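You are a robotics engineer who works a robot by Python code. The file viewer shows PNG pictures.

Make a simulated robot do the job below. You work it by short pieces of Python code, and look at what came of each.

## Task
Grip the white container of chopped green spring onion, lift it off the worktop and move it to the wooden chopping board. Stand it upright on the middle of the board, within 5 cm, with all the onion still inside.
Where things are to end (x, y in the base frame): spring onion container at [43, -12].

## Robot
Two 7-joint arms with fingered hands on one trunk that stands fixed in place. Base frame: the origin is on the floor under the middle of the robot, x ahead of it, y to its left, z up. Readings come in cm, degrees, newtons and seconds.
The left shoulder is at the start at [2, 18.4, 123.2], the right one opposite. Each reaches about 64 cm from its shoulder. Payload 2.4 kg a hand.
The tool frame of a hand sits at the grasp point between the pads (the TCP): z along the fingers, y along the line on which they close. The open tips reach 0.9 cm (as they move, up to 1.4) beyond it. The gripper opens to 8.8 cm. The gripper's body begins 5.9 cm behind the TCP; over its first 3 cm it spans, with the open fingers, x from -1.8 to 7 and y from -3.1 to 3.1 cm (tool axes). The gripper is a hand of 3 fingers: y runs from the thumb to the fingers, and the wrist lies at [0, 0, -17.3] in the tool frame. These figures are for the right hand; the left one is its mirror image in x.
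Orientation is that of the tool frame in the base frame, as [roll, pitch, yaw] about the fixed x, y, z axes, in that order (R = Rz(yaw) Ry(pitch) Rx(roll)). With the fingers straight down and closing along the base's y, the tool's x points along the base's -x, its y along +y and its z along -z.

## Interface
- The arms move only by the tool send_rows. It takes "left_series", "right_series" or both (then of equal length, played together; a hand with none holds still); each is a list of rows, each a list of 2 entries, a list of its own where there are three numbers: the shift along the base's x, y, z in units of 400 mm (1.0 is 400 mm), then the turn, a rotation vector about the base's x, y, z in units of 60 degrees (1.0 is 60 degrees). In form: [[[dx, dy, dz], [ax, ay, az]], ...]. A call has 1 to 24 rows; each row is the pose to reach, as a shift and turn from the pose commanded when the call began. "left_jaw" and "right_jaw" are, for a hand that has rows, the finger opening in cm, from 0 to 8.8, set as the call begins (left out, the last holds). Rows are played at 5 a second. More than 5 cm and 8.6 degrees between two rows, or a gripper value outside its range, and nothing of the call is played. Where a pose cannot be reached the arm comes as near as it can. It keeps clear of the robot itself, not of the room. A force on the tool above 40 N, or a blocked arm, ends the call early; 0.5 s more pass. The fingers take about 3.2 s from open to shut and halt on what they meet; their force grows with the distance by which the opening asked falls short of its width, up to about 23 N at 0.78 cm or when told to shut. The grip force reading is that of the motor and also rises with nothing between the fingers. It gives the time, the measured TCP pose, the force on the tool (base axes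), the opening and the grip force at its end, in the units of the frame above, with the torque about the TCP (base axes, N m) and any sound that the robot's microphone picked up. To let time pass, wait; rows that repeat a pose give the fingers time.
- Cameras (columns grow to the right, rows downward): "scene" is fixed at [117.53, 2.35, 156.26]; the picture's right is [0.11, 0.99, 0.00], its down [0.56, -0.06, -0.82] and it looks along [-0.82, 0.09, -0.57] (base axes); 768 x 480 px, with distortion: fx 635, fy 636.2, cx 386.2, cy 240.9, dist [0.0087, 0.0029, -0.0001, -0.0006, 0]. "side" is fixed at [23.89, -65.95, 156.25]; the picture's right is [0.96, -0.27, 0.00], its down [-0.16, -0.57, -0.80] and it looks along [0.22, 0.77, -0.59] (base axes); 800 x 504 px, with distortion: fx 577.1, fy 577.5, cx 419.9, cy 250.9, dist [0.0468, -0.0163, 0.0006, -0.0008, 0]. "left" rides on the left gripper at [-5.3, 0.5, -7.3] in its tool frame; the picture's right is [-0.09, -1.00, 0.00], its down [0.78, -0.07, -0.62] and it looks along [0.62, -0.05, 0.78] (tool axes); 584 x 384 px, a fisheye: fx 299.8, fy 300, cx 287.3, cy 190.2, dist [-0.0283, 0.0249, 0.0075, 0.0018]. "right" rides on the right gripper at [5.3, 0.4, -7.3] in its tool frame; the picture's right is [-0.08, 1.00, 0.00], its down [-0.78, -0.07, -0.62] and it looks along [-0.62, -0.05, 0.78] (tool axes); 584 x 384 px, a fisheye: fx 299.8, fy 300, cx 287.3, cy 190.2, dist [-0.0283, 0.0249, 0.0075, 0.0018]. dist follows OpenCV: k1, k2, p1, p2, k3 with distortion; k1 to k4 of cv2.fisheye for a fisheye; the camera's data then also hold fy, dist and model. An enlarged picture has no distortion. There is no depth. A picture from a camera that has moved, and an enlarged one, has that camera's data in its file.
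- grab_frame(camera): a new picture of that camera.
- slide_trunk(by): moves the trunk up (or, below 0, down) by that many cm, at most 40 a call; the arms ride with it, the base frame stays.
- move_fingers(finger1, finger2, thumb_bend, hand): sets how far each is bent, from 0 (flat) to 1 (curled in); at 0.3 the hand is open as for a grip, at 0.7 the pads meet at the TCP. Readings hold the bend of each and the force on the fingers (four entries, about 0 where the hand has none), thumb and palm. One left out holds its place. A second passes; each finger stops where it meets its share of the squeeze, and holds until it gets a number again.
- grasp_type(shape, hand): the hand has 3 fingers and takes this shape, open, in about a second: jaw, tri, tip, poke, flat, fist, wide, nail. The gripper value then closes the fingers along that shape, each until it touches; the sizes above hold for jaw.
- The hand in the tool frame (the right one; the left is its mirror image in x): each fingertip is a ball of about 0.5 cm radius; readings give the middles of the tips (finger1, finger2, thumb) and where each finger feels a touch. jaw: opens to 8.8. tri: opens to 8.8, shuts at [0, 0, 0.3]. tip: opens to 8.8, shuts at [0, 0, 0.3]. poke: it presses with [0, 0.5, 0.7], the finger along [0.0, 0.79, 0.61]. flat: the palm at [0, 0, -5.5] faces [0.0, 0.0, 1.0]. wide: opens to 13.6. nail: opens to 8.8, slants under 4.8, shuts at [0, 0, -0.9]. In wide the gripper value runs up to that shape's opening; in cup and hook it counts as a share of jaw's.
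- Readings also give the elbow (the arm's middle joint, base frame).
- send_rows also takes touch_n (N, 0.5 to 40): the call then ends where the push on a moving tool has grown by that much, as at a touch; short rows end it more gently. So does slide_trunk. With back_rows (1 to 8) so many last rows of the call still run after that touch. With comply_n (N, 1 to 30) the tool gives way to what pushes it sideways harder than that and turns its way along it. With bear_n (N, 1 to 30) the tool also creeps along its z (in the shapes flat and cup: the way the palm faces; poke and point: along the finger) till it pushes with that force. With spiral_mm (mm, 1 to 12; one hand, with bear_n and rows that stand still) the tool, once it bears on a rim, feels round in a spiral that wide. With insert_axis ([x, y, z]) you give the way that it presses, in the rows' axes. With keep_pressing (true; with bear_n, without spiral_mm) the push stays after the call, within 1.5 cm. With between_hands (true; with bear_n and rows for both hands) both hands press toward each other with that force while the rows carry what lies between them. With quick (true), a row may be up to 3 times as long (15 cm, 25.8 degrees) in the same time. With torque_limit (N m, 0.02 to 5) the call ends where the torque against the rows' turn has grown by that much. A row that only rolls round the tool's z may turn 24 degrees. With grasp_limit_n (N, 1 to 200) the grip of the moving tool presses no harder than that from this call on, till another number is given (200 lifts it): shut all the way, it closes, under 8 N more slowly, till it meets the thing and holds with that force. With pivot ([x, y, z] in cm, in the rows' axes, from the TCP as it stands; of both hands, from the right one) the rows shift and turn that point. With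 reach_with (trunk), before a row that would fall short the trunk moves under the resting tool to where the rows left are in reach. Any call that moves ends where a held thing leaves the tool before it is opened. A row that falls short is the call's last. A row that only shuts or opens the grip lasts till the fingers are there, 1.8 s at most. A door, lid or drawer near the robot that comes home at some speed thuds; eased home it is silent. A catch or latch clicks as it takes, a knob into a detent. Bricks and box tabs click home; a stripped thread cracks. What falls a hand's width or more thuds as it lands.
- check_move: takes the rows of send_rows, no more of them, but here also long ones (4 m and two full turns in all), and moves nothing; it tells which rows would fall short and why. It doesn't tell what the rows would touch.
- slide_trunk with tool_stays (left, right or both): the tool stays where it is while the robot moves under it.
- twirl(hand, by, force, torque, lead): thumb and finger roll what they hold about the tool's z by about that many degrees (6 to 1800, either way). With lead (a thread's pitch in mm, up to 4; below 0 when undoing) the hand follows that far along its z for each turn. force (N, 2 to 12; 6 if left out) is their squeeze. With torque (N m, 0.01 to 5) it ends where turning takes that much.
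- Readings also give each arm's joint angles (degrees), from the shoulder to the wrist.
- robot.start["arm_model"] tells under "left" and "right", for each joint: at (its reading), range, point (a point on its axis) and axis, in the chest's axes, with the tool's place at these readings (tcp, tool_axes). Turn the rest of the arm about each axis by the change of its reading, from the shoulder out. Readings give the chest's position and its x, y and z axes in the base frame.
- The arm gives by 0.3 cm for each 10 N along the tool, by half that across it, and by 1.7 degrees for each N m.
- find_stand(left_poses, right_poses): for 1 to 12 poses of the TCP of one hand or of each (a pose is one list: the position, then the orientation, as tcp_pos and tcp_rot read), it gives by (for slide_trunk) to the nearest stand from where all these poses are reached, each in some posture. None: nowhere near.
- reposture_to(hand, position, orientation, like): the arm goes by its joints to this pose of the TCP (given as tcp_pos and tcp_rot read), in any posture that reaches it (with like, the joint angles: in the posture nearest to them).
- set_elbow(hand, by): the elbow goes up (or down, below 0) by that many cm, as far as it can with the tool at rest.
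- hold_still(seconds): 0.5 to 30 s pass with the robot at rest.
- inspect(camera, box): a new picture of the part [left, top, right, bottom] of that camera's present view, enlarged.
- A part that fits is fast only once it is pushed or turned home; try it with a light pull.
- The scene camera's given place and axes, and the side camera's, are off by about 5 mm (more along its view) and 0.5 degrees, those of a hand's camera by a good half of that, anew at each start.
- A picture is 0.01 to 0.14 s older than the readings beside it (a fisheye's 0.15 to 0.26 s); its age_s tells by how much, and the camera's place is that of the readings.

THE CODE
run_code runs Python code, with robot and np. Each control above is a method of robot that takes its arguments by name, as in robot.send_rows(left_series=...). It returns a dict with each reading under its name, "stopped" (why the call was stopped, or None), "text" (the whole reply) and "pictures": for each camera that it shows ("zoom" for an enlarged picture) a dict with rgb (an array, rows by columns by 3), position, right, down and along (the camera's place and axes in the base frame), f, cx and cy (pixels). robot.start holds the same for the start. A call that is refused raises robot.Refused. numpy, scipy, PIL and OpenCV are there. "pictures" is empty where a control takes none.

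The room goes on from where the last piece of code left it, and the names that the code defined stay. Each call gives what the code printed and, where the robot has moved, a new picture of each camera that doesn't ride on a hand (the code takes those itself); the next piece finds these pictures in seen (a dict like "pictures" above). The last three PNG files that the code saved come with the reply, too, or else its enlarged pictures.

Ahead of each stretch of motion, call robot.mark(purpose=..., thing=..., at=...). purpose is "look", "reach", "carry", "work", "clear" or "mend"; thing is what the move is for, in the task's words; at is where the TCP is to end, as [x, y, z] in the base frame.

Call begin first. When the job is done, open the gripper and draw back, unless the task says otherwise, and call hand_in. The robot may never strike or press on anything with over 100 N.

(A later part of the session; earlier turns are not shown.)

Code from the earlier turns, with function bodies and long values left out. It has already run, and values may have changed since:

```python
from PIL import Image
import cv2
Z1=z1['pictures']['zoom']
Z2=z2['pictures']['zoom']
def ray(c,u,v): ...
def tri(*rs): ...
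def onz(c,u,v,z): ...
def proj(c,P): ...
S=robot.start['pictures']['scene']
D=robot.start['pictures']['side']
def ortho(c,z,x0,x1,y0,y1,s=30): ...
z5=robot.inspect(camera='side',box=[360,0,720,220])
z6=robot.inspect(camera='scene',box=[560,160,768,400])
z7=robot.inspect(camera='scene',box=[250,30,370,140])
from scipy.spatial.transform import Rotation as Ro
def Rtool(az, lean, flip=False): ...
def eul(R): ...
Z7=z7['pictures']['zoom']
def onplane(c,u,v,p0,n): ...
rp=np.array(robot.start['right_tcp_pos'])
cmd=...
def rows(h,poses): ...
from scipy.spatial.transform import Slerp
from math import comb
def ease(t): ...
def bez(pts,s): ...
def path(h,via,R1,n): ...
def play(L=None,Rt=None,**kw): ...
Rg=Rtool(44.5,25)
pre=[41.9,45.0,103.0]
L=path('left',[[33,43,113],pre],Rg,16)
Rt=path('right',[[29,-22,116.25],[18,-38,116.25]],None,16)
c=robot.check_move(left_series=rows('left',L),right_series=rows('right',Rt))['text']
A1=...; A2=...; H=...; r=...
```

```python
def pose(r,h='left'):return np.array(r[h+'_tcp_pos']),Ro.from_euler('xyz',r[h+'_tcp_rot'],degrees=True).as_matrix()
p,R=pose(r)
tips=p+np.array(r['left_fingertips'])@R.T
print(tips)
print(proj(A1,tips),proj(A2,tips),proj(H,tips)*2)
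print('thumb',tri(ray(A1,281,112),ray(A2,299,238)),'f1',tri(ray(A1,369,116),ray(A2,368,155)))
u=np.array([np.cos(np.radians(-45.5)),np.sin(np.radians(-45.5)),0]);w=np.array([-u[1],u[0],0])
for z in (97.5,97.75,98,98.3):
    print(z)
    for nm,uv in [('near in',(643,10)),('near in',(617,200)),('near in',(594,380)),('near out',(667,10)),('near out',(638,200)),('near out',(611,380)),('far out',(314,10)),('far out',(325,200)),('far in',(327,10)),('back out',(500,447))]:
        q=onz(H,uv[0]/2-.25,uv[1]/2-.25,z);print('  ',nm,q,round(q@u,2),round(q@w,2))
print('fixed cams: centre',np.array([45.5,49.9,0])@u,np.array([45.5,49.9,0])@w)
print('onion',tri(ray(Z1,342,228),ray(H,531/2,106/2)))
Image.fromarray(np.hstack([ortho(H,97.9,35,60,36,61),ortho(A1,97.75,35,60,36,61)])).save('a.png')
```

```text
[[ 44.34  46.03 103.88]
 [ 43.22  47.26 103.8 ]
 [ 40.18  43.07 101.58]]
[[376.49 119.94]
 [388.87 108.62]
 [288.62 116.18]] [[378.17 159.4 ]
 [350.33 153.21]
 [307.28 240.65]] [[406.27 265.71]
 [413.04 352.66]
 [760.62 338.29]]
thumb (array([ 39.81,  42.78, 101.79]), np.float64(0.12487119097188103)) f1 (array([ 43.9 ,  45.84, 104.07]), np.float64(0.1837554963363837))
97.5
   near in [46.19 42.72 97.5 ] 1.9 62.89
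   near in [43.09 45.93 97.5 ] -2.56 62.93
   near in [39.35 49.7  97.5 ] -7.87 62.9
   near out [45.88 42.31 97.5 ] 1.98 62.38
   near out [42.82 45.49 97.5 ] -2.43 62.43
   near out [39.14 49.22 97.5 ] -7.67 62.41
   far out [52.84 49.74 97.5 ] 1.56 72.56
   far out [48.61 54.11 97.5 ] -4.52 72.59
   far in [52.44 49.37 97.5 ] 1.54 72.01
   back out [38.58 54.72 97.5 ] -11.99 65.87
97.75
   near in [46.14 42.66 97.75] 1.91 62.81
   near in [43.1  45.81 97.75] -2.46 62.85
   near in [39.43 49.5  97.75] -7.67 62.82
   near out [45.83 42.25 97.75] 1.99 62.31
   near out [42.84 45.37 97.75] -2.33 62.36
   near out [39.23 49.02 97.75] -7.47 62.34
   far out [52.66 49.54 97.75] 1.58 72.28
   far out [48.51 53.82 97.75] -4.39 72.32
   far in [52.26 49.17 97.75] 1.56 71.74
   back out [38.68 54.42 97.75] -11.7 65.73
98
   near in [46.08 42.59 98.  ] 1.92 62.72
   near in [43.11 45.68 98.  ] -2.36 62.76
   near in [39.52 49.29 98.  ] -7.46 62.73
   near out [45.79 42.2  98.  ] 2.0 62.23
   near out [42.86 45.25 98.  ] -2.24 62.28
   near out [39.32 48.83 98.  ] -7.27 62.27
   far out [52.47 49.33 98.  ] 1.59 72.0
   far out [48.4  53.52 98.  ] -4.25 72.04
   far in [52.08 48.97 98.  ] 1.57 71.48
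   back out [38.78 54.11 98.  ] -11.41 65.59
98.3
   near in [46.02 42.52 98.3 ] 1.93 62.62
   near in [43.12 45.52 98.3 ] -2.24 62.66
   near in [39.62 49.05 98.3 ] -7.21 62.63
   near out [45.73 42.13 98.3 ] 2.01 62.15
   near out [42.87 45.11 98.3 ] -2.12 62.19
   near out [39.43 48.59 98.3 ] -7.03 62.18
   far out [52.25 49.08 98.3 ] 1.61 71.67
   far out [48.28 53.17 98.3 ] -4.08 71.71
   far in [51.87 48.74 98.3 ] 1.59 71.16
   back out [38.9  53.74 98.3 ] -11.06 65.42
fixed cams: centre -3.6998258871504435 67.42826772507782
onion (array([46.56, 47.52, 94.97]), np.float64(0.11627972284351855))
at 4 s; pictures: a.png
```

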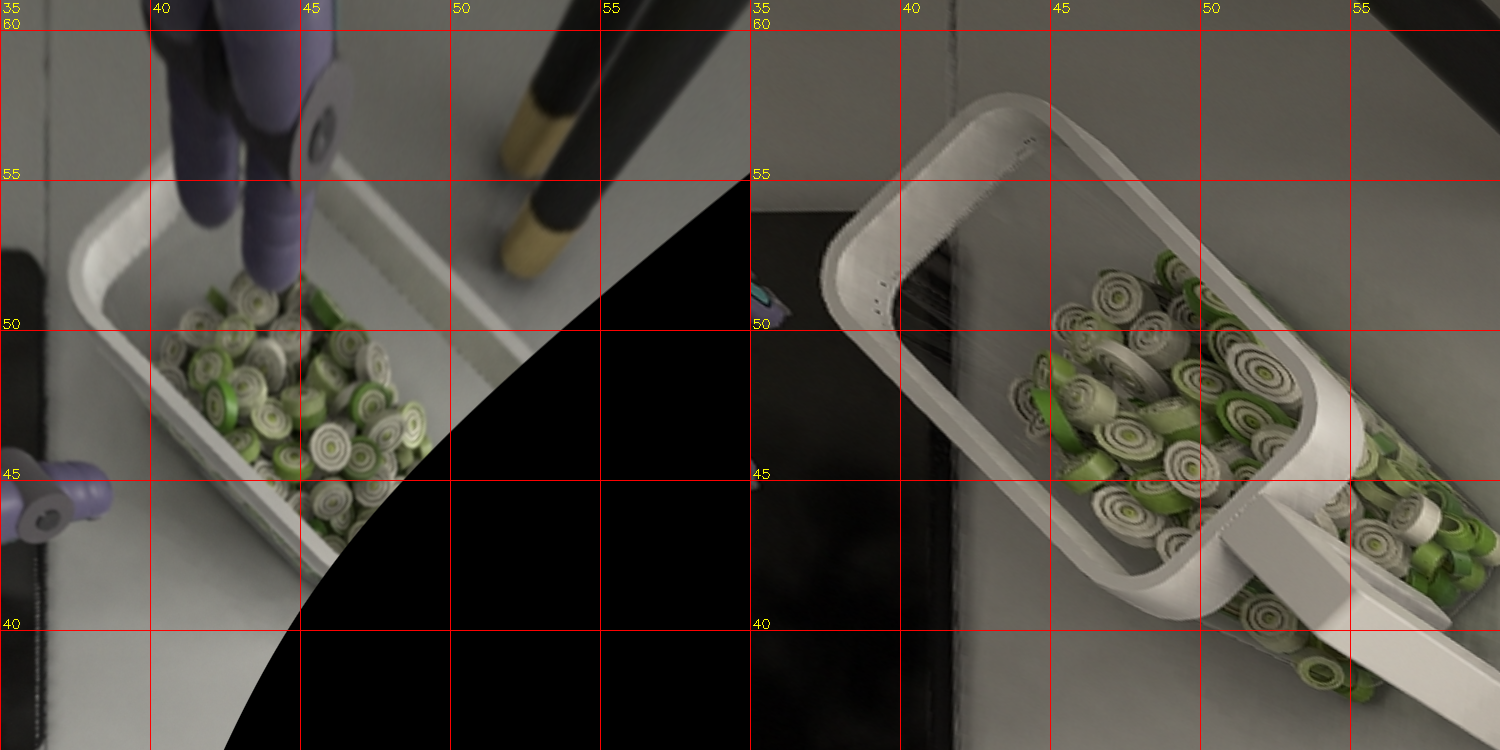

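```python
G=-2.5*u+63.05*w+np.array([0,0,96.05]);print(G)
L=path('left',[G+np.array([0,0,3])-0.3*w,G],Rg,7)
c=robot.check_move(left_series=rows('left',L))['text'];print(c)
def snap(b1,b2):
    global H,A1,A2
    H=robot.grab_frame(camera='left')['pictures']['left']
    Image.fromarray(H['rgb']).resize((1168,768),Image.LANCZOS).save('a.png')
    A1=robot.inspect(camera='scene',box=b1)['pictures']['zoom']
    A2=robot.inspect(camera='side',box=b2)['pictures']['zoom']
    Image.fromarray(A1['rgb']).save('b.png');Image.fromarray(A2['rgb']).save('c.png')
def show(r):print('\n'.join(l for l in r['text'].split('\n') if not l.startswith('right')))
if c.startswith('every row'):
    robot.mark(purpose='reach',thing='white container of chopped green spring onion',at=[float(x) for x in G])
    r=play(L);show(r)
    snap([540,190,720,370],[300,95,445,210])
```

```text
[43.22 45.98 96.05]
every row is in reach
left fingertips at the last pose, as now bent (base frame): [[45.6, 47.2, 96.9], [44.5, 48.3, 96.9], [41.4, 44.2, 94.7]]
clock: 6.2
left_tcp_pos: [43.26, 45.91, 96.07]
left_tcp_rot: [155.3, 0.1, 134.7]
left_force: [-0.1, 0.4, -0.4]
left_torque: [0.0, 0.01, 0.02]
left_opening: 4.36
left_grasp_force: 0.1
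left_shape: jaw
left_bend: [0.5, 0.5, 0.5]
left_finger forces: [0.0, 0.1, 0.0, 0.1, 0.0, 0.1]
left_fingertips: [[-0.81, 2.7, 0.25], [0.85, 2.73, 0.35], [0.01, -2.84, 0.23]]
left_joint angles: [93.9, 17.0, -38.8, 49.8, 53.0, -31.4, -10.8]
left_elbow: [24.55, 27.03, 122.89]
left joints allow a turn about the tool's z of: [210.0, -190.0]
trunk travel left (down, up): [-44.6, 38.4]
chest position: [0.02, 0.01, 123.22]
chest axes: [[1.0, 0.0, -0.0002], [0.0, 1.0, 0.0], [0.0002, 0.0, 1.0]]
at 6 s; pictures: scene, side, a.png, b.png, c.png
```

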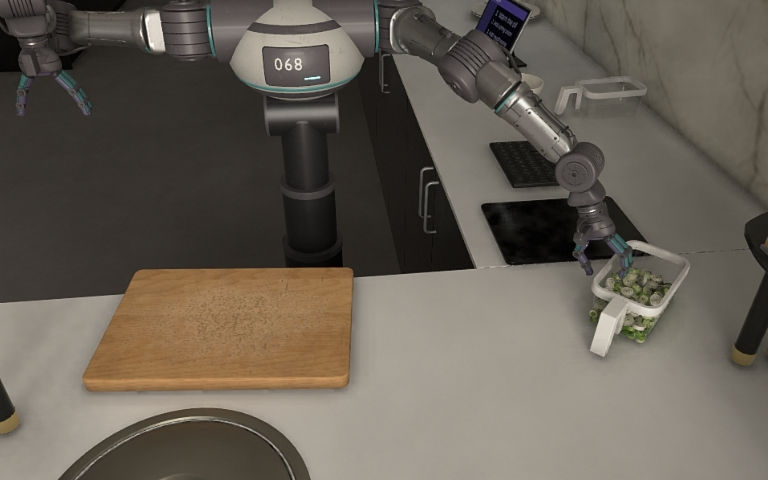

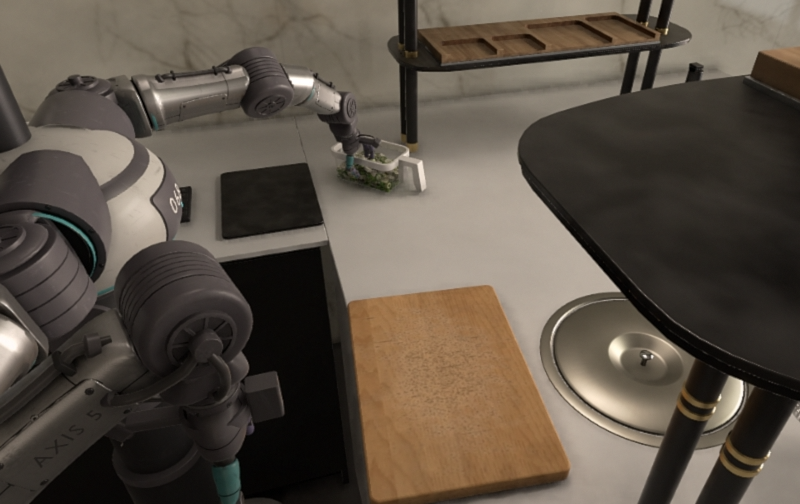

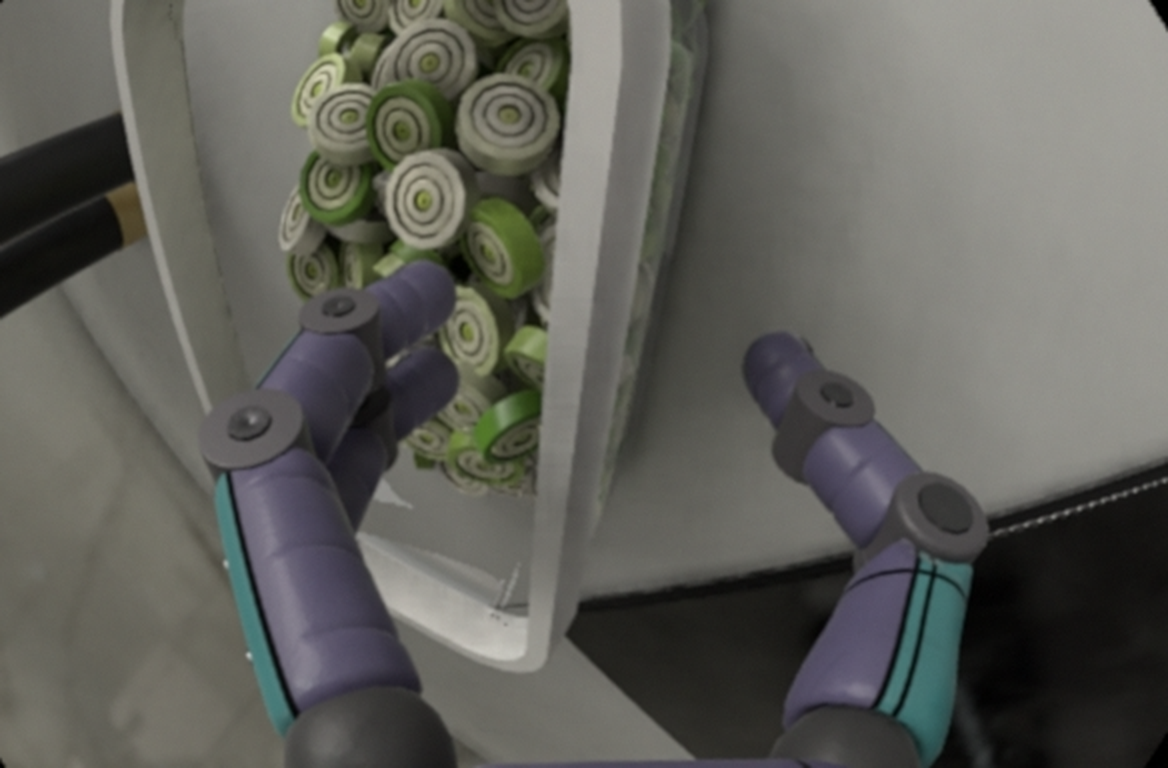

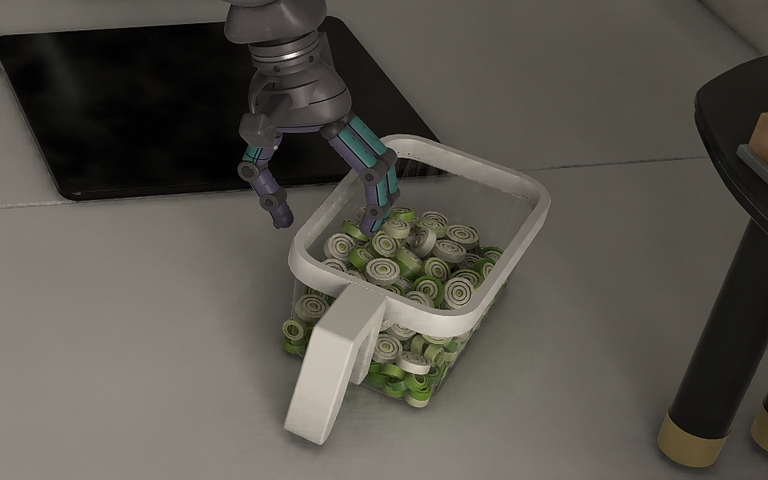

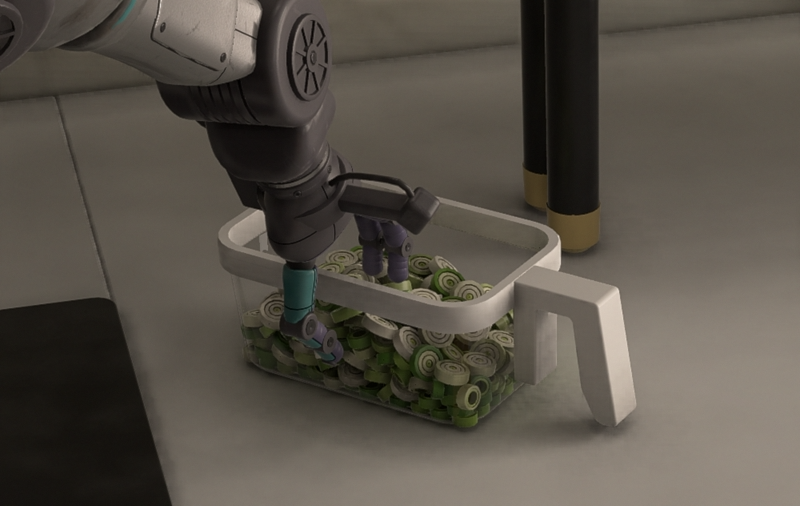

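```python
H0=H
robot.mark(purpose='reach',thing='white container of chopped green spring onion',at=[float(x) for x in G])
r=play([cmd['left']]*3,left_jaw=0);show(r)
snap([540,190,720,370],[300,95,445,210])
```

```text
clock: 9.3
left_tcp_pos: [43.25, 45.94, 96.03]
left_tcp_rot: [155.2, 0.2, 134.6]
left_force: [0.5, -0.5, -1.4]
left_mean force: [0.19, 0.38, 0.02]
left_torque: [0.02, -0.04, -0.06]
left_opening: 0.34
left_grasp_force: 23.0
left_shape: jaw
left_bend: [0.7, 0.7, 0.71]
left_finger forces: [9.5, 9.9, 0.0, 0.0, 21.5, 0.0]
left_fingertips: [[-0.76, 0.64, 0.24], [0.76, 0.62, 0.28], [-0.03, -0.35, 0.11]]
left_touch: [[-0.75, 0.3, 0.16], [0.87, 0.31, 0.1], [0.0, -0.22, -0.11]]
left_joint angles: [94.0, 17.0, -38.7, 50.0, 53.1, -31.2, -11.0]
left_elbow: [24.55, 27.03, 122.89]
left joints allow a turn about the tool's z of: [210.0, -190.0]
trunk travel left (down, up): [-44.6, 38.4]
chest position: [0.04, 0.01, 123.22]
chest axes: [[1.0, 0.0, -0.0003], [0.0, 1.0, 0.0], [0.0003, 0.0, 1.0]]
at 9 s; pictures: scene, side, a.png, b.png, c.png
```

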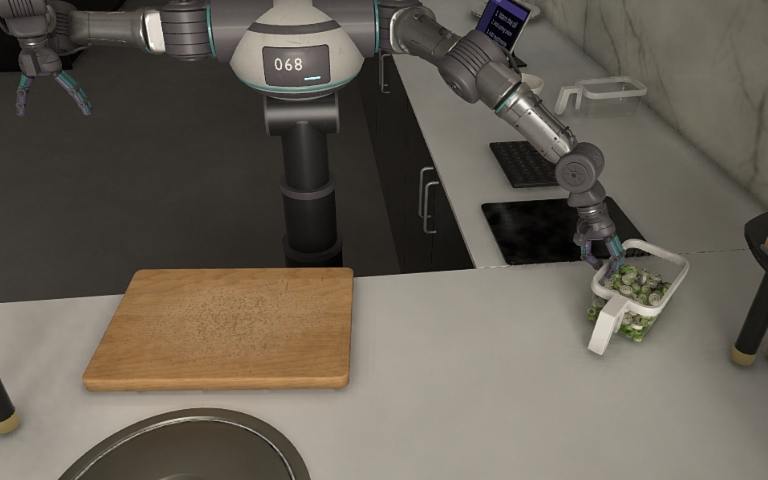

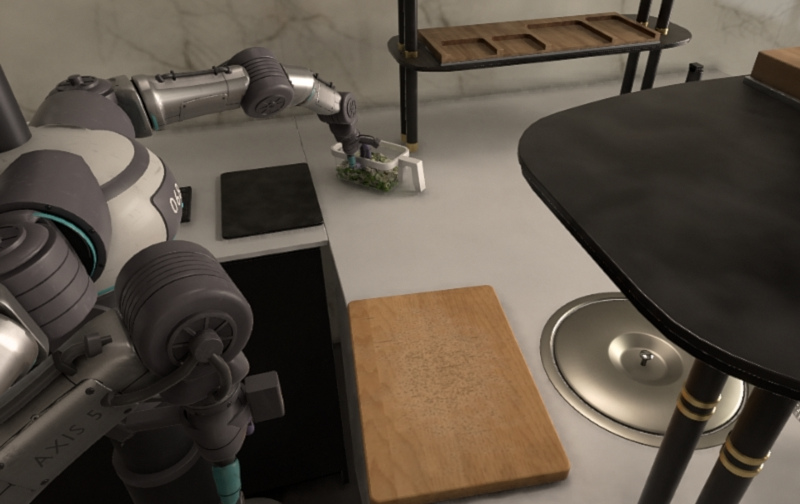

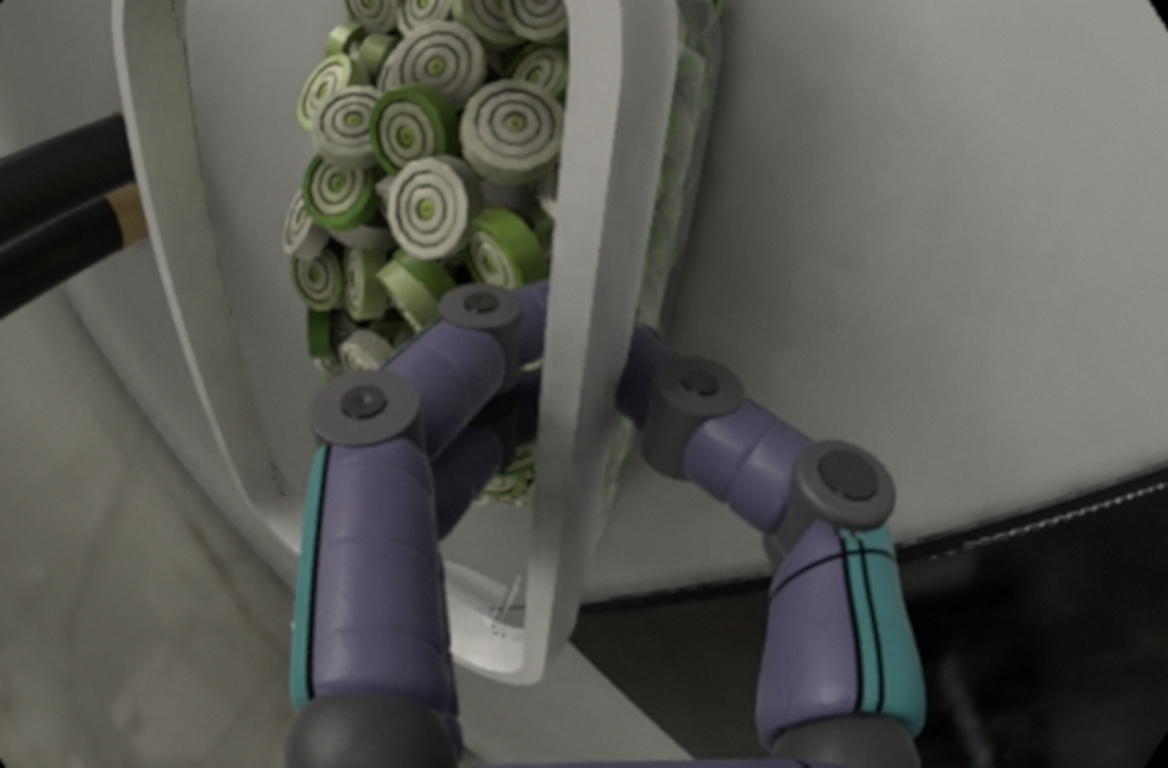

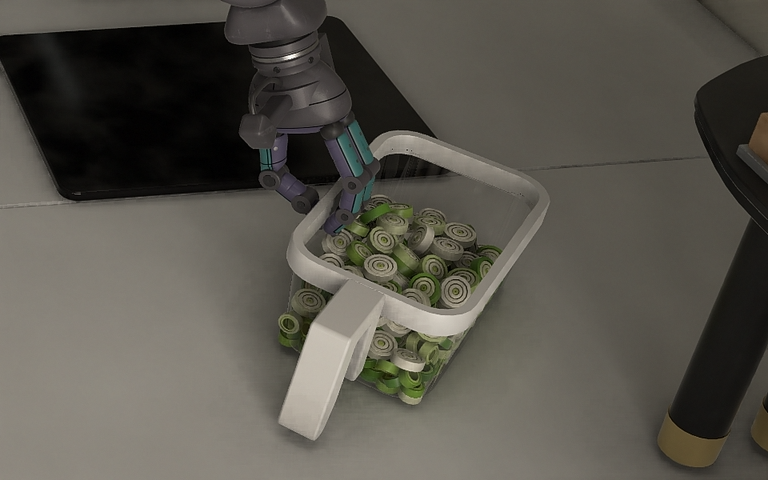

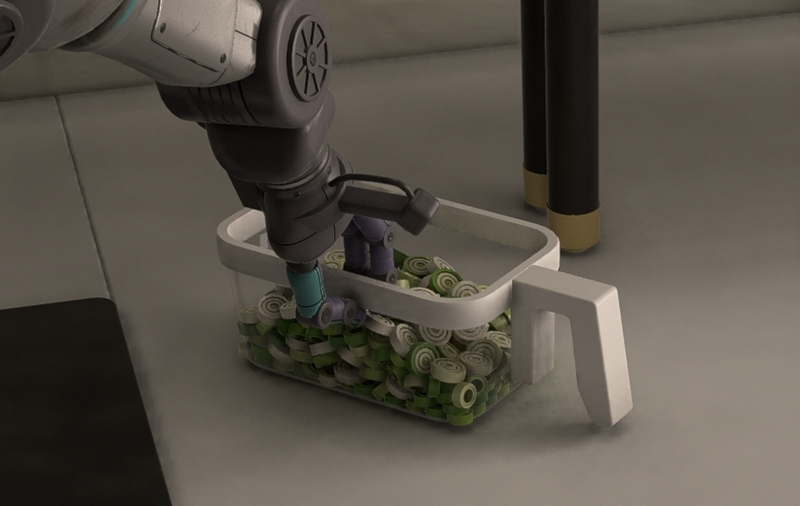

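```python
H1=H
U=G+np.array([0,0,5.0])-0.5*w
robot.mark(purpose='carry',thing='white container of chopped green spring onion',at=[float(x) for x in U])
r=play(path('left',[G+np.array([0,0,2.5]),U],None,8));show(r)
snap([540,170,720,350],[300,85,445,200])
```

```text
clock: 11.3
left_tcp_pos: [42.67, 45.56, 101.08]
left_tcp_rot: [155.4, -0.1, 134.7]
left_force: [0.3, 0.8, -3.3]
left_torque: [-0.06, 0.06, 0.04]
left_opening: 0.32
left_grasp_force: 23.0
left_shape: jaw
left_bend: [0.69, 0.69, 0.71]
left_finger forces: [10.8, 10.8, 0.1, 0.0, 22.9, 0.1]
left_fingertips: [[-0.83, 0.61, 0.22], [0.76, 0.62, 0.28], [-0.01, -0.29, -0.11]]
left_touch: [[-0.82, 0.37, 0.25], [0.85, 0.4, 0.23], [-0.03, -0.2, 0.4]]
left_joint angles: [105.4, 14.0, -40.8, 60.9, 50.6, -32.4, -13.6]
left_elbow: [24.77, 25.93, 127.47]
left joints allow a turn about the tool's z of: [220.0, -190.0]
trunk travel left (down, up): [-44.6, 38.4]
chest position: [0.05, 0.03, 123.22]
chest axes: [[1.0, 0.0, -0.0004], [0.0, 1.0, -0.0002], [0.0004, 0.0002, 1.0]]
at 12 s; pictures: scene, side, a.png, b.png, c.png
```

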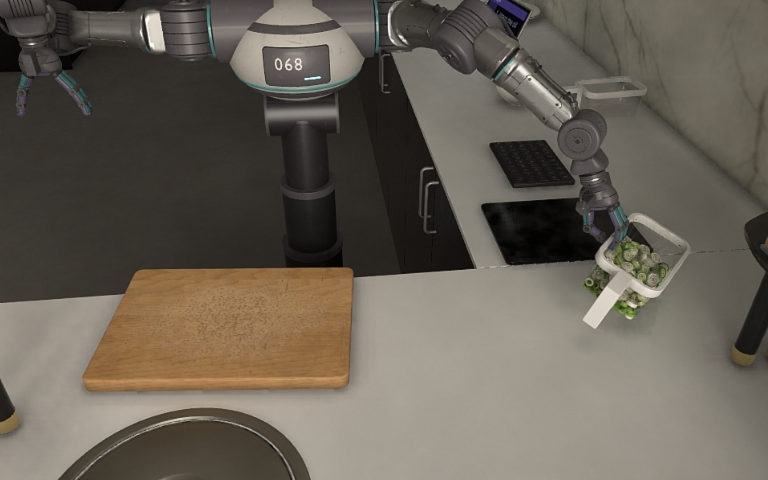

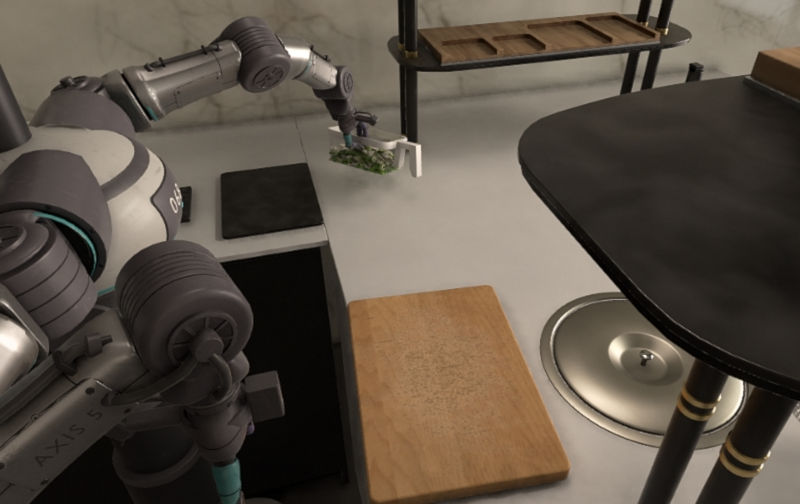

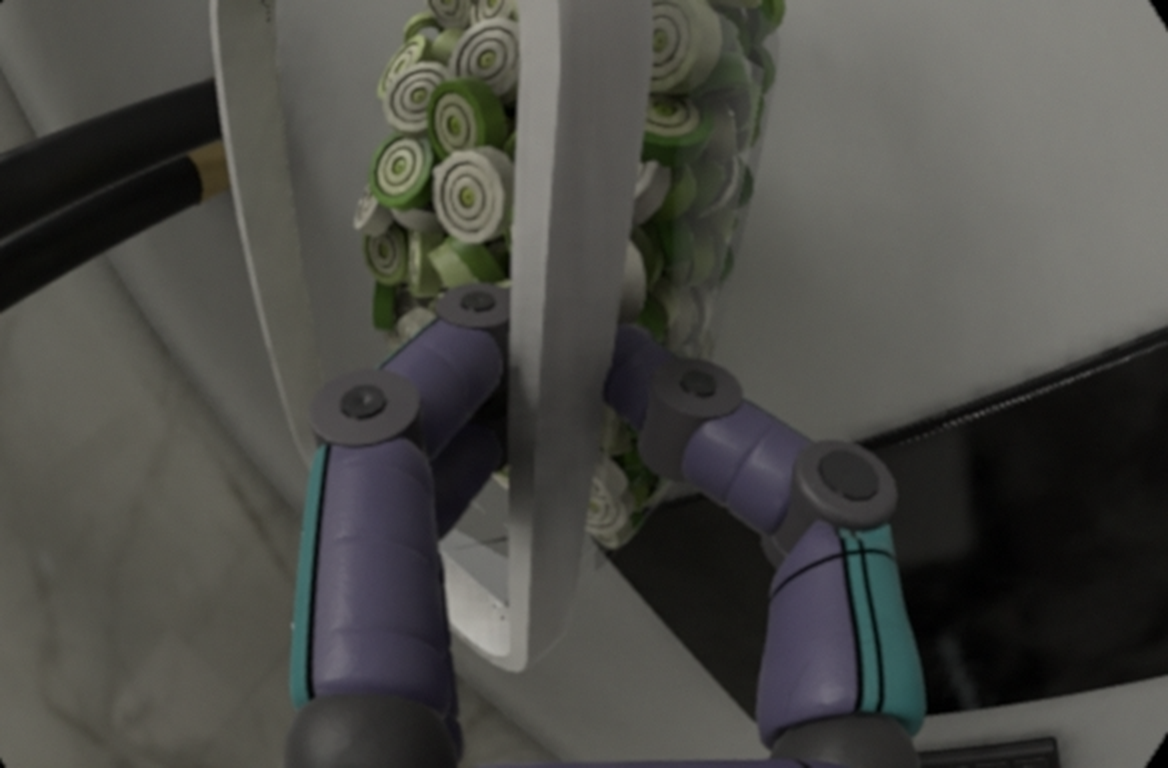

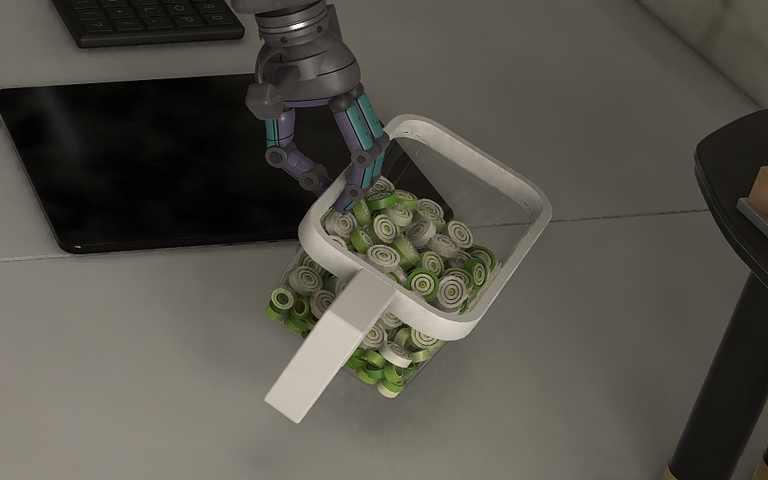

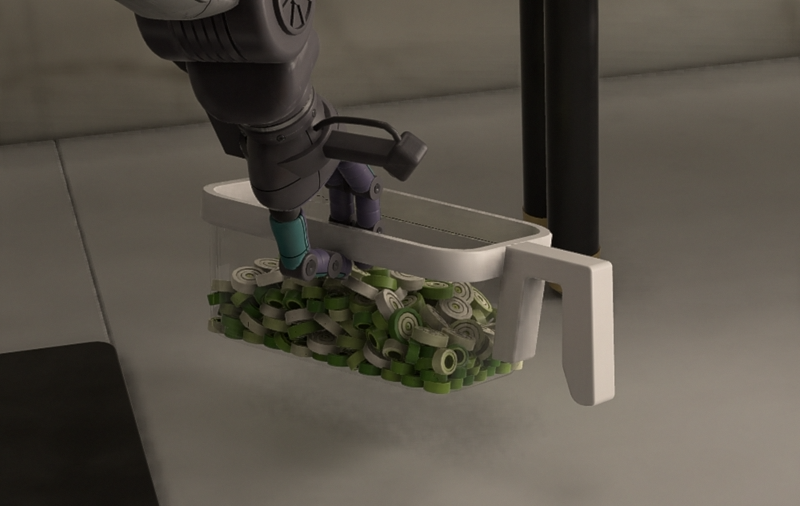

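```python
hp0=np.array([tri(ray(Z1,*a),ray(Z2,*b))[0] for a,b in [((303,243),(499,234)),((347,261),(524,215)),((261,293),(600,262)),((306,312),(624,242)),((224,415),(622,408)),((270,437),(646,385)),((235,300),(444,374))]])
def fit(pairs):
    t=[tri(ray(A1,*a),ray(A2,*b)) for a,b in pairs];q=np.array([x[0] for x in t]);print(np.array([x[1] for x in t]))
    Rr,res=Ro.align_vectors(q-q.mean(0),hp0-hp0.mean(0));return Rr,q,res
Rr,q,res=fit([((361,269),(506,248)),((397,290),(530,241)),((327,311),(590,268)),((362,335),(611,261)),((264,400),(594,404)),((298,423),(615,396)),((282,299),(447,362))])
rv=Rr.as_rotvec(degrees=True);print(q,res,'about u,w,z',rv@u,rv@w,rv[2])
# hand camera: onion centres before / after
a0=[(430,62),(509,115),(349,118),(401,131),(424,201),(336,184),(313,272),(317,90)]
a1=[(488,60),(660,40),(419,96),(455,124),(467,197),(400,167),(385,250),(402,66)]
Hn=robot.grab_frame(camera='left')['pictures']['left']
print(np.abs(Hn['rgb'].astype(float)-H['rgb']).mean())
# rim model overlay
def rimpts(z):
    P=[]
    for cu,cw,a0_ in[(1,1,0),(-1,1,90),(-1,-1,180),(1,-1,270)]:
        for a in np.radians(np.linspace(a0_,a0_+90,6)):
            P.append((-3.7+cu*(7.85-2)+2*np.cos(a))*u+(67.35+cw*(4.95-2)+2*np.sin(a))*w+[0,0,z])
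    return np.array(P)
def overlay(Rr,q):
    P=Rr.apply(rimpts(97.75)-hp0.mean(0))+q.mean(0)
    for c,n in((A1,'b.png'),(A2,'c.png')):
        im=np.ascontiguousarray(c['rgb']).copy();cv2.polylines(im,[proj(c,P).astype(np.int32)],True,(255,0,0),1);Image.fromarray(im).save(n)
    return P.mean(0)
print(overlay(Rr,q))
```

```text
[0.16 0.11 0.15 0.18 0.17 0.15 0.19]
[[ 49.99  43.21 101.95]
 [ 51.51  44.59 101.53]
 [ 53.28  39.97 102.  ]
 [ 54.72  41.34 101.5 ]
 [ 52.89  37.91  95.84]
 [ 54.33  39.3   95.33]
 [ 46.45  41.12  97.37]] 0.2872352711936017 about u,w,z -15.85290525900676 -0.7417612729109173 0.1566097290686436
11.78861360825723
[ 45.08  49.68 101.66]
at 12 s; pictures: b.png, c.png
```

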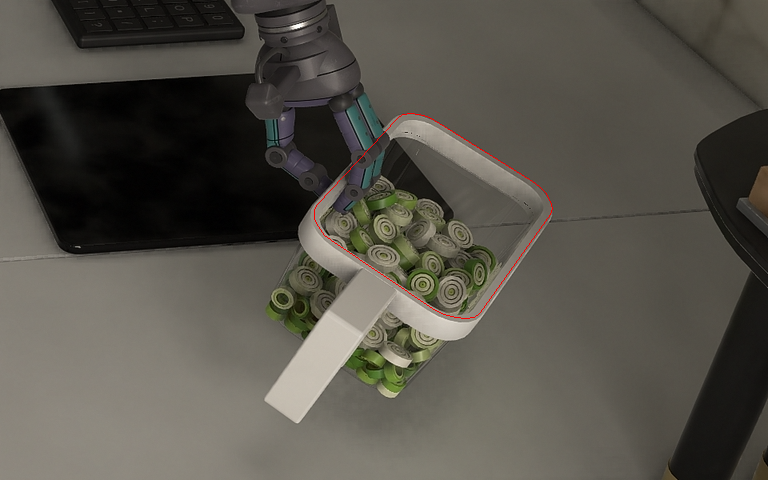

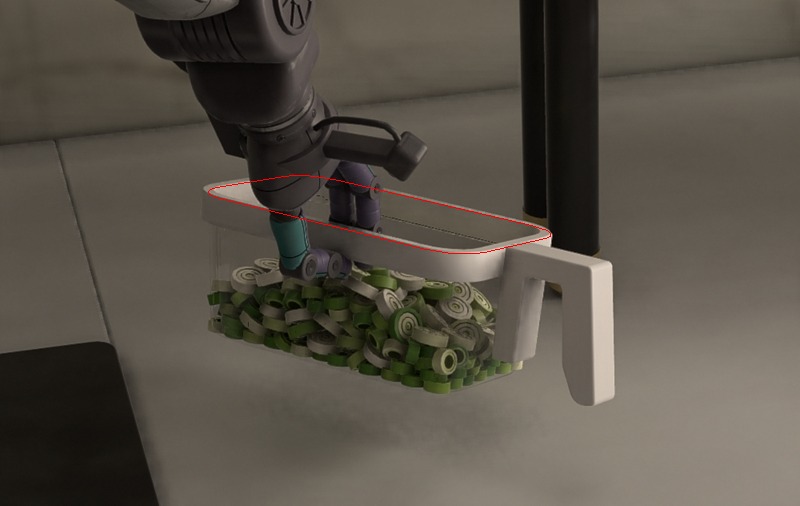

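```python
snap([540,170,720,350],[300,85,445,200]);overlay(Rr,q)
def carry(azE,n=24,leanE=41.5):
    a=np.radians(azE);wE=np.array([np.cos(a),np.sin(a),0]);uE=np.array([wE[1],-wE[0],0])
    E=np.array([43,-12,102.5])-4.75*wE
    p0=cmd['left'][0];out=[]
    for k in range(1,n+1):
        s=ease(k/n)
        out.append((bez([p0,[41.5,38,106.5],[41,0,106],E],s),Rtool(44.5+(azE-44.5)*s,25+(leanE-25)*ease(min(1,k/10)))))
    return out
for az in (0,-10,-18,-25):
    L=carry(az);print(az,L[-1][0],robot.check_move(left_series=rows('left',L))['text'])
    a=np.radians(az);wE=np.array([np.cos(a),np.sin(a),0])
    print('   ',robot.check_move(left_series=rows('left',L[1::2]+[(L[-1][0]-[0,0,4.5],L[-1][1]),(L[-1][0]+[0,0,8]-4*wE,L[-1][1])]))['text'])
```

```text
0 [ 38.25 -12.   102.5 ] every row is in reach
left fingertips at the last pose, as now bent (base frame): [[38.9, -12.8, 102.7], [38.9, -11.2, 102.7], [38.1, -12.0, 102.2]]
    every row is in reach
left fingertips at the last pose, as now bent (base frame): [[34.9, -12.8, 110.7], [34.9, -11.2, 110.7], [34.1, -12.0, 110.2]]
-10 [ 38.32 -11.18 102.5 ] every row is in reach
left fingertips at the last pose, as now bent (base frame): [[38.8, -12.1, 102.7], [39.1, -10.5, 102.7], [38.1, -11.2, 102.2]]
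    every row is in reach
left fingertips at the last pose, as now bent (base frame): [[34.8, -11.4, 110.7], [35.1, -9.9, 110.7], [34.2, -10.5, 110.2]]
-18 [ 38.48 -10.53 102.5 ] every row is in reach
left fingertips at the last pose, as now bent (base frame): [[38.8, -11.5, 102.7], [39.3, -10.0, 102.7], [38.3, -10.5, 102.2]]
    every row is in reach
left fingertips at the last pose, as now bent (base frame): [[35.0, -10.3, 110.7], [35.5, -8.8, 110.7], [34.5, -9.3, 110.2]]
-25 [ 38.7   -9.99 102.5 ] every row is in reach
left fingertips at the last pose, as now bent (base frame): [[38.9, -11.0, 102.7], [39.6, -9.6, 102.7], [38.5, -10.0, 102.2]]
    every row is in reach
left fingertips at the last pose, as now bent (base frame): [[35.3, -9.3, 110.7], [36.0, -7.9, 110.7], [34.9, -8.3, 110.2]]
at 12 s; pictures: scene, side, a.png, b.png, c.png
```

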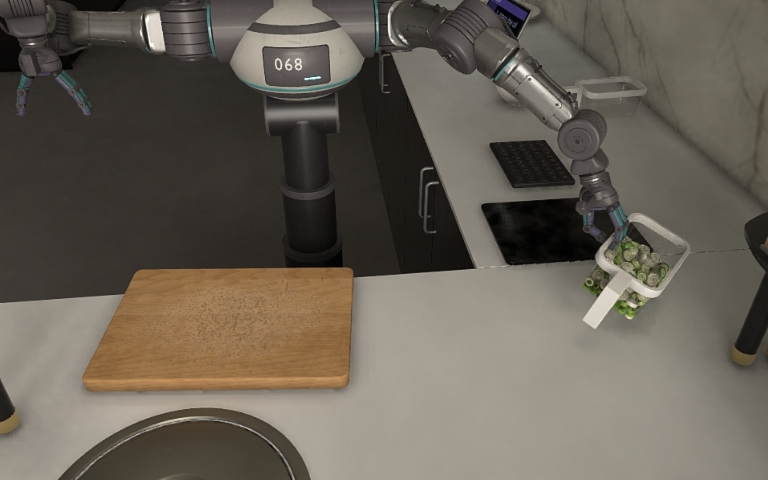

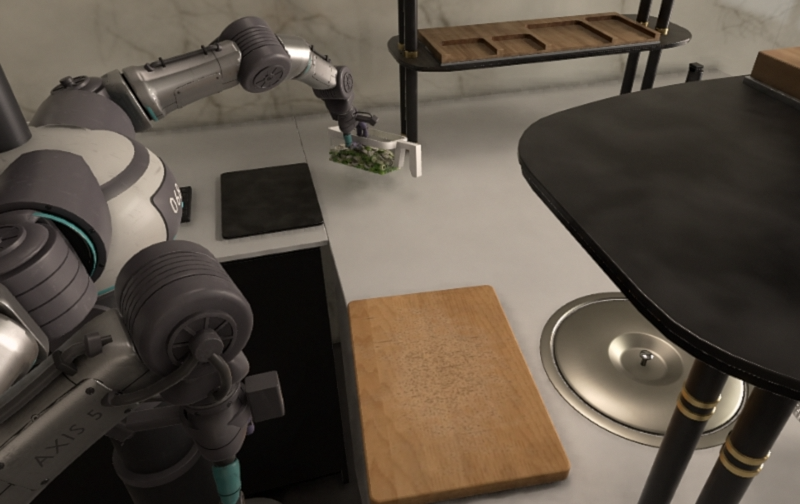

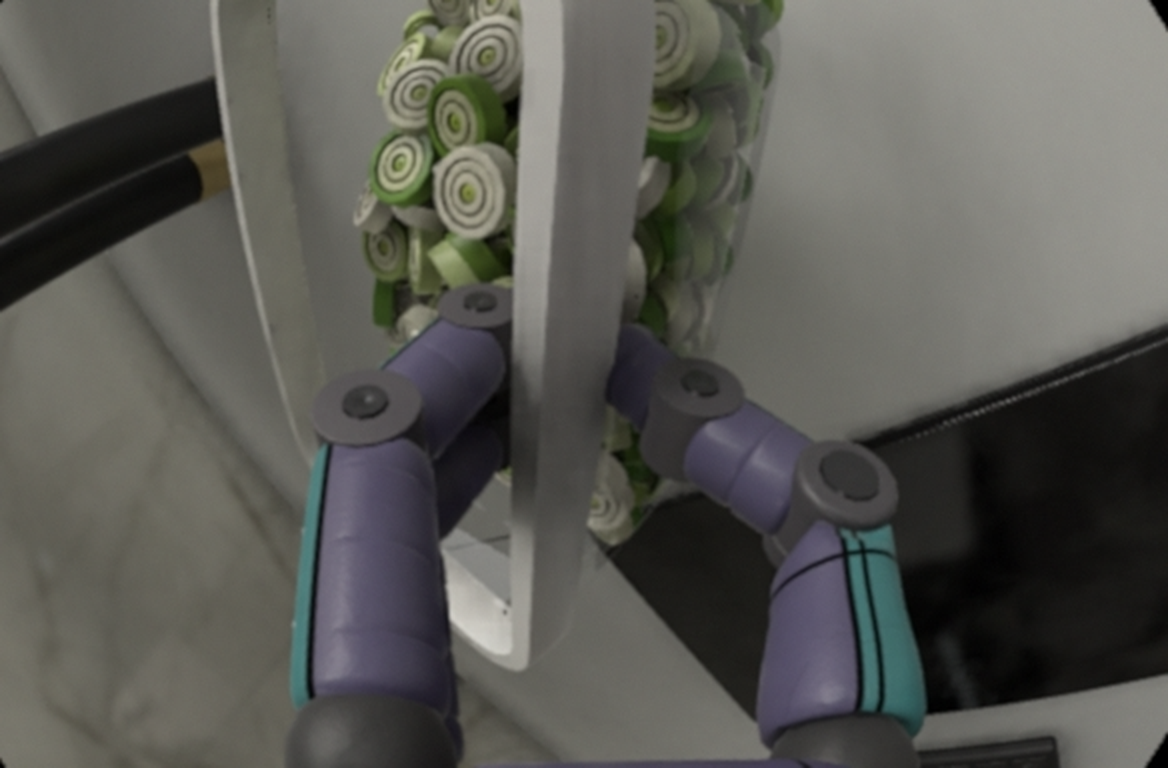

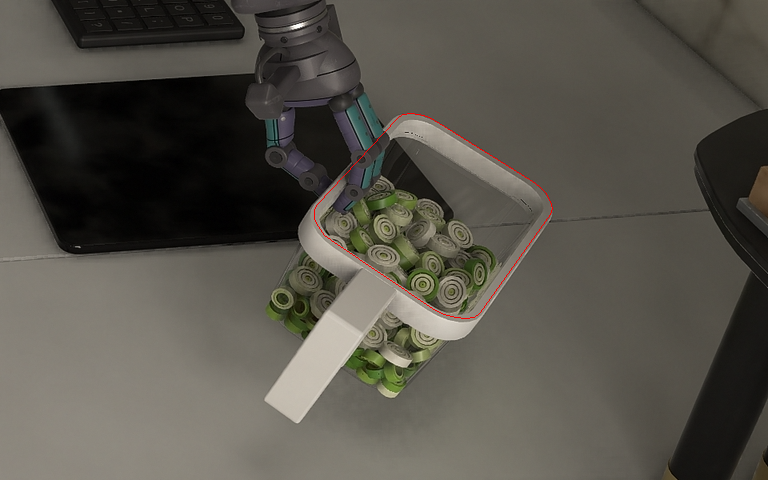

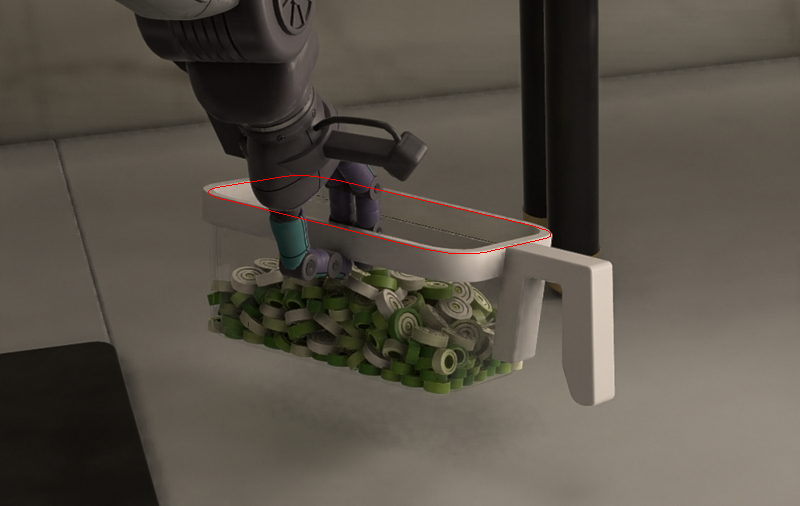

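```python
L=carry(-6)
robot.mark(purpose='carry',thing='white container of chopped green spring onion',at=[float(x) for x in L[-1][0]])
r=play(L);show(r)
snap([110,190,330,390],[340,230,560,440])
```

```text
clock: 16.9
left_tcp_pos: [38.27, -11.5, 102.66]
left_tcp_rot: [138.4, -0.1, 83.9]
left_force: [0.3, -0.6, -2.7]
left_torque: [-0.01, 0.14, 0.01]
left_opening: 0.18
left_grasp_force: 23.6
left_shape: jaw
left_bend: [0.7, 0.7, 0.71]
left_finger forces: [12.1, 12.0, 0.0, 0.1, 26.1, 0.0]
left_fingertips: [[-0.78, 0.49, 0.29], [0.77, 0.46, 0.35], [-0.06, -0.43, 0.23]]
left_touch: [[-0.79, 0.38, 0.27], [0.76, 0.27, 0.22], [0.02, -0.3, 0.38]]
left_joint angles: [100.3, -17.3, 59.8, 79.5, 60.7, 63.8, -73.5]
left_elbow: [23.93, 9.32, 126.2]
left joints allow a turn about the tool's z of: [100.0, -300.0]
trunk travel left (down, up): [-44.6, 38.4]
chest position: [0.04, -0.02, 123.19]
chest axes: [[1.0, 0.0, -0.0004], [0.0, 1.0, 0.0002], [0.0004, -0.0002, 1.0]]
at 17 s; pictures: scene, side, a.png, b.png, c.png
```

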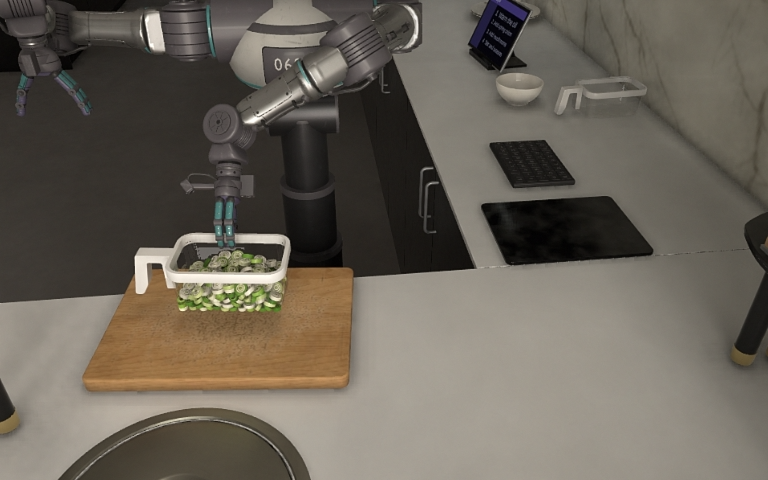

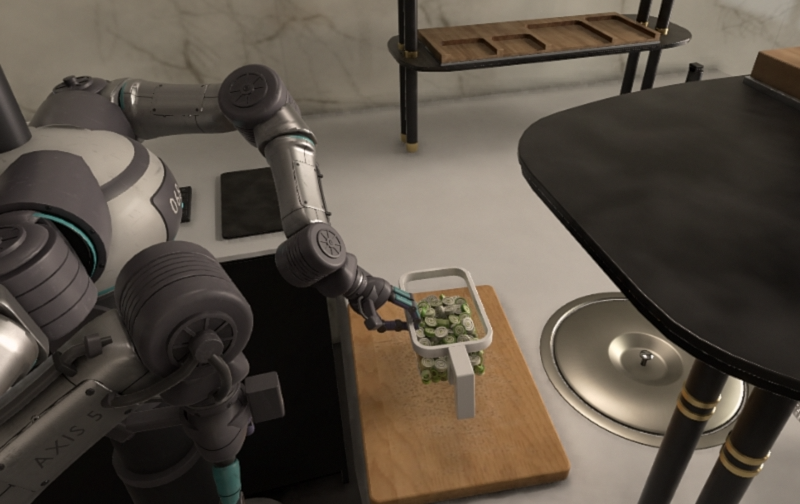

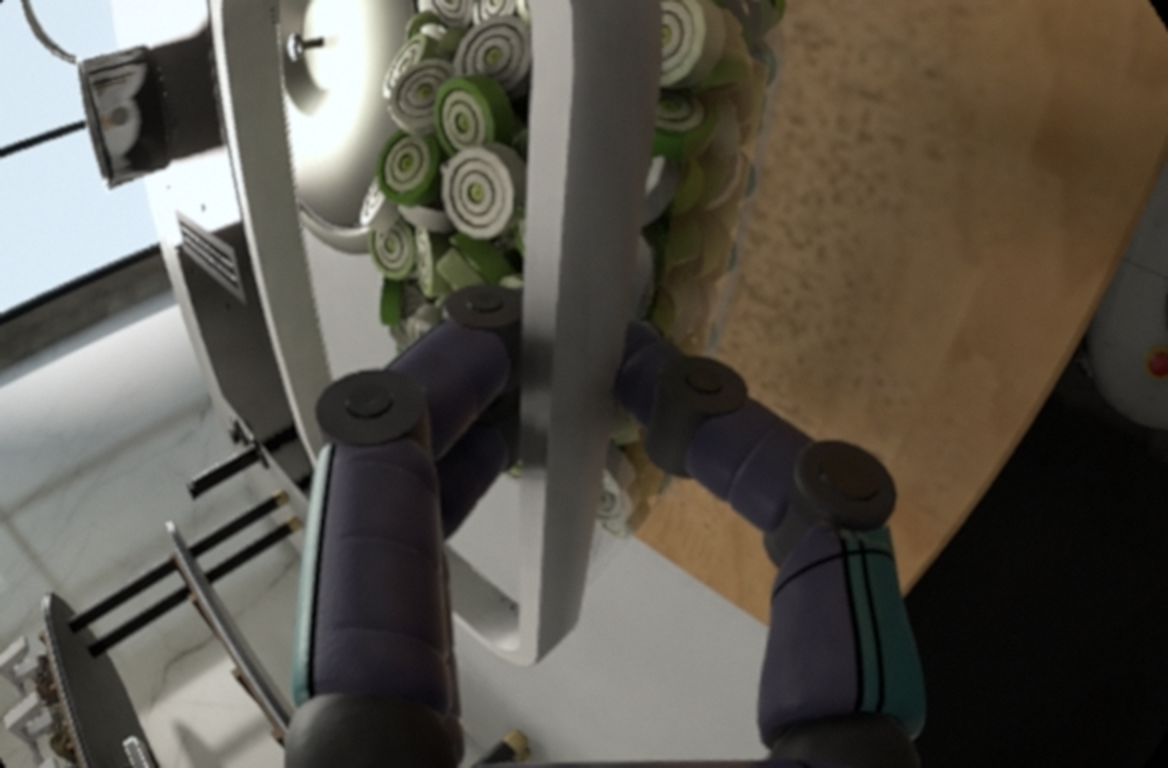

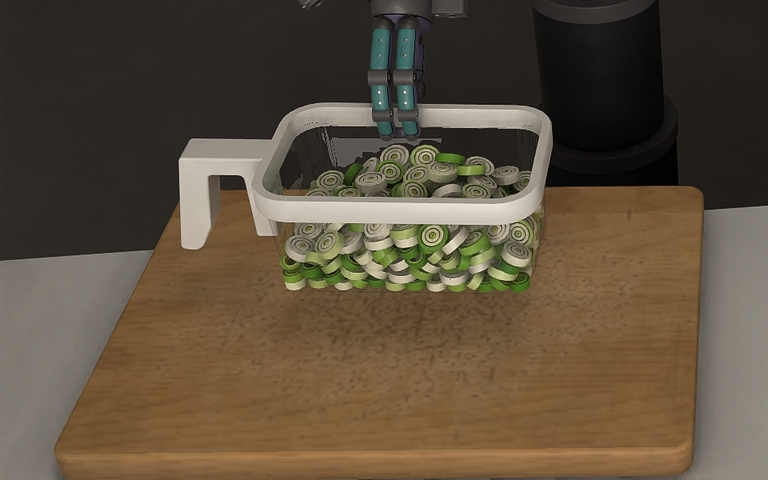

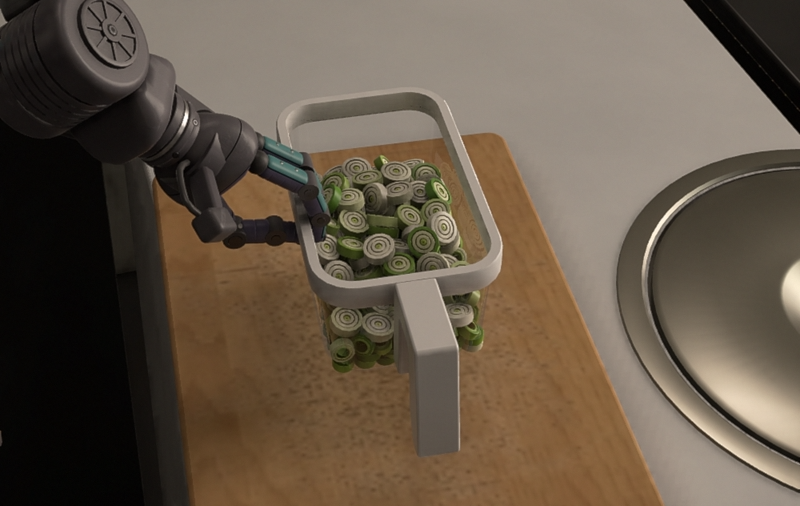

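```python
hpall=hp0.copy()
on0=tri(ray(Z1,434,255),ray(Z2,472,250))[0]
hp0=hpall[[0,1,2,3,5]]
Rr,q,res=fit([((272,140),(397,285)),((265,158),(436,280)),((190,139),(416,352)),((180,157),(457,347)),((183,248),(459,451))])
print(q,res,Rr.apply([0,0,1]),Rr.apply(u))
print(overlay(Rr,q))
for a,b in [((400,197),(470,175)),((480,105),(282,150)),((545,150),(360,93))]:
    print(onz(A1,*a,q[:4,2].mean()),onz(A2,*b,q[:4,2].mean()))
```

```text
[0.17 0.08 0.27 0.2  0.25]
[[ 41.06 -19.09 104.53]
 [ 43.03 -19.23 104.57]
 [ 40.54 -23.77 104.69]
 [ 42.5  -23.98 104.74]
 [ 42.6  -25.15  98.22]] 0.10974040248942041 [-0.01  0.03  1.  ] [-0.11 -0.99  0.02]
[ 42.94 -11.18 104.4 ]
[ 47.86 -11.17 104.63] [ 47.47 -12.14 104.63]
[ 39.07  -7.2  104.63] [ 37.97  -7.22 104.63]
[ 44.24  -3.22 104.63] [ 43.75  -3.44 104.63]
at 17 s; pictures: b.png, c.png
```

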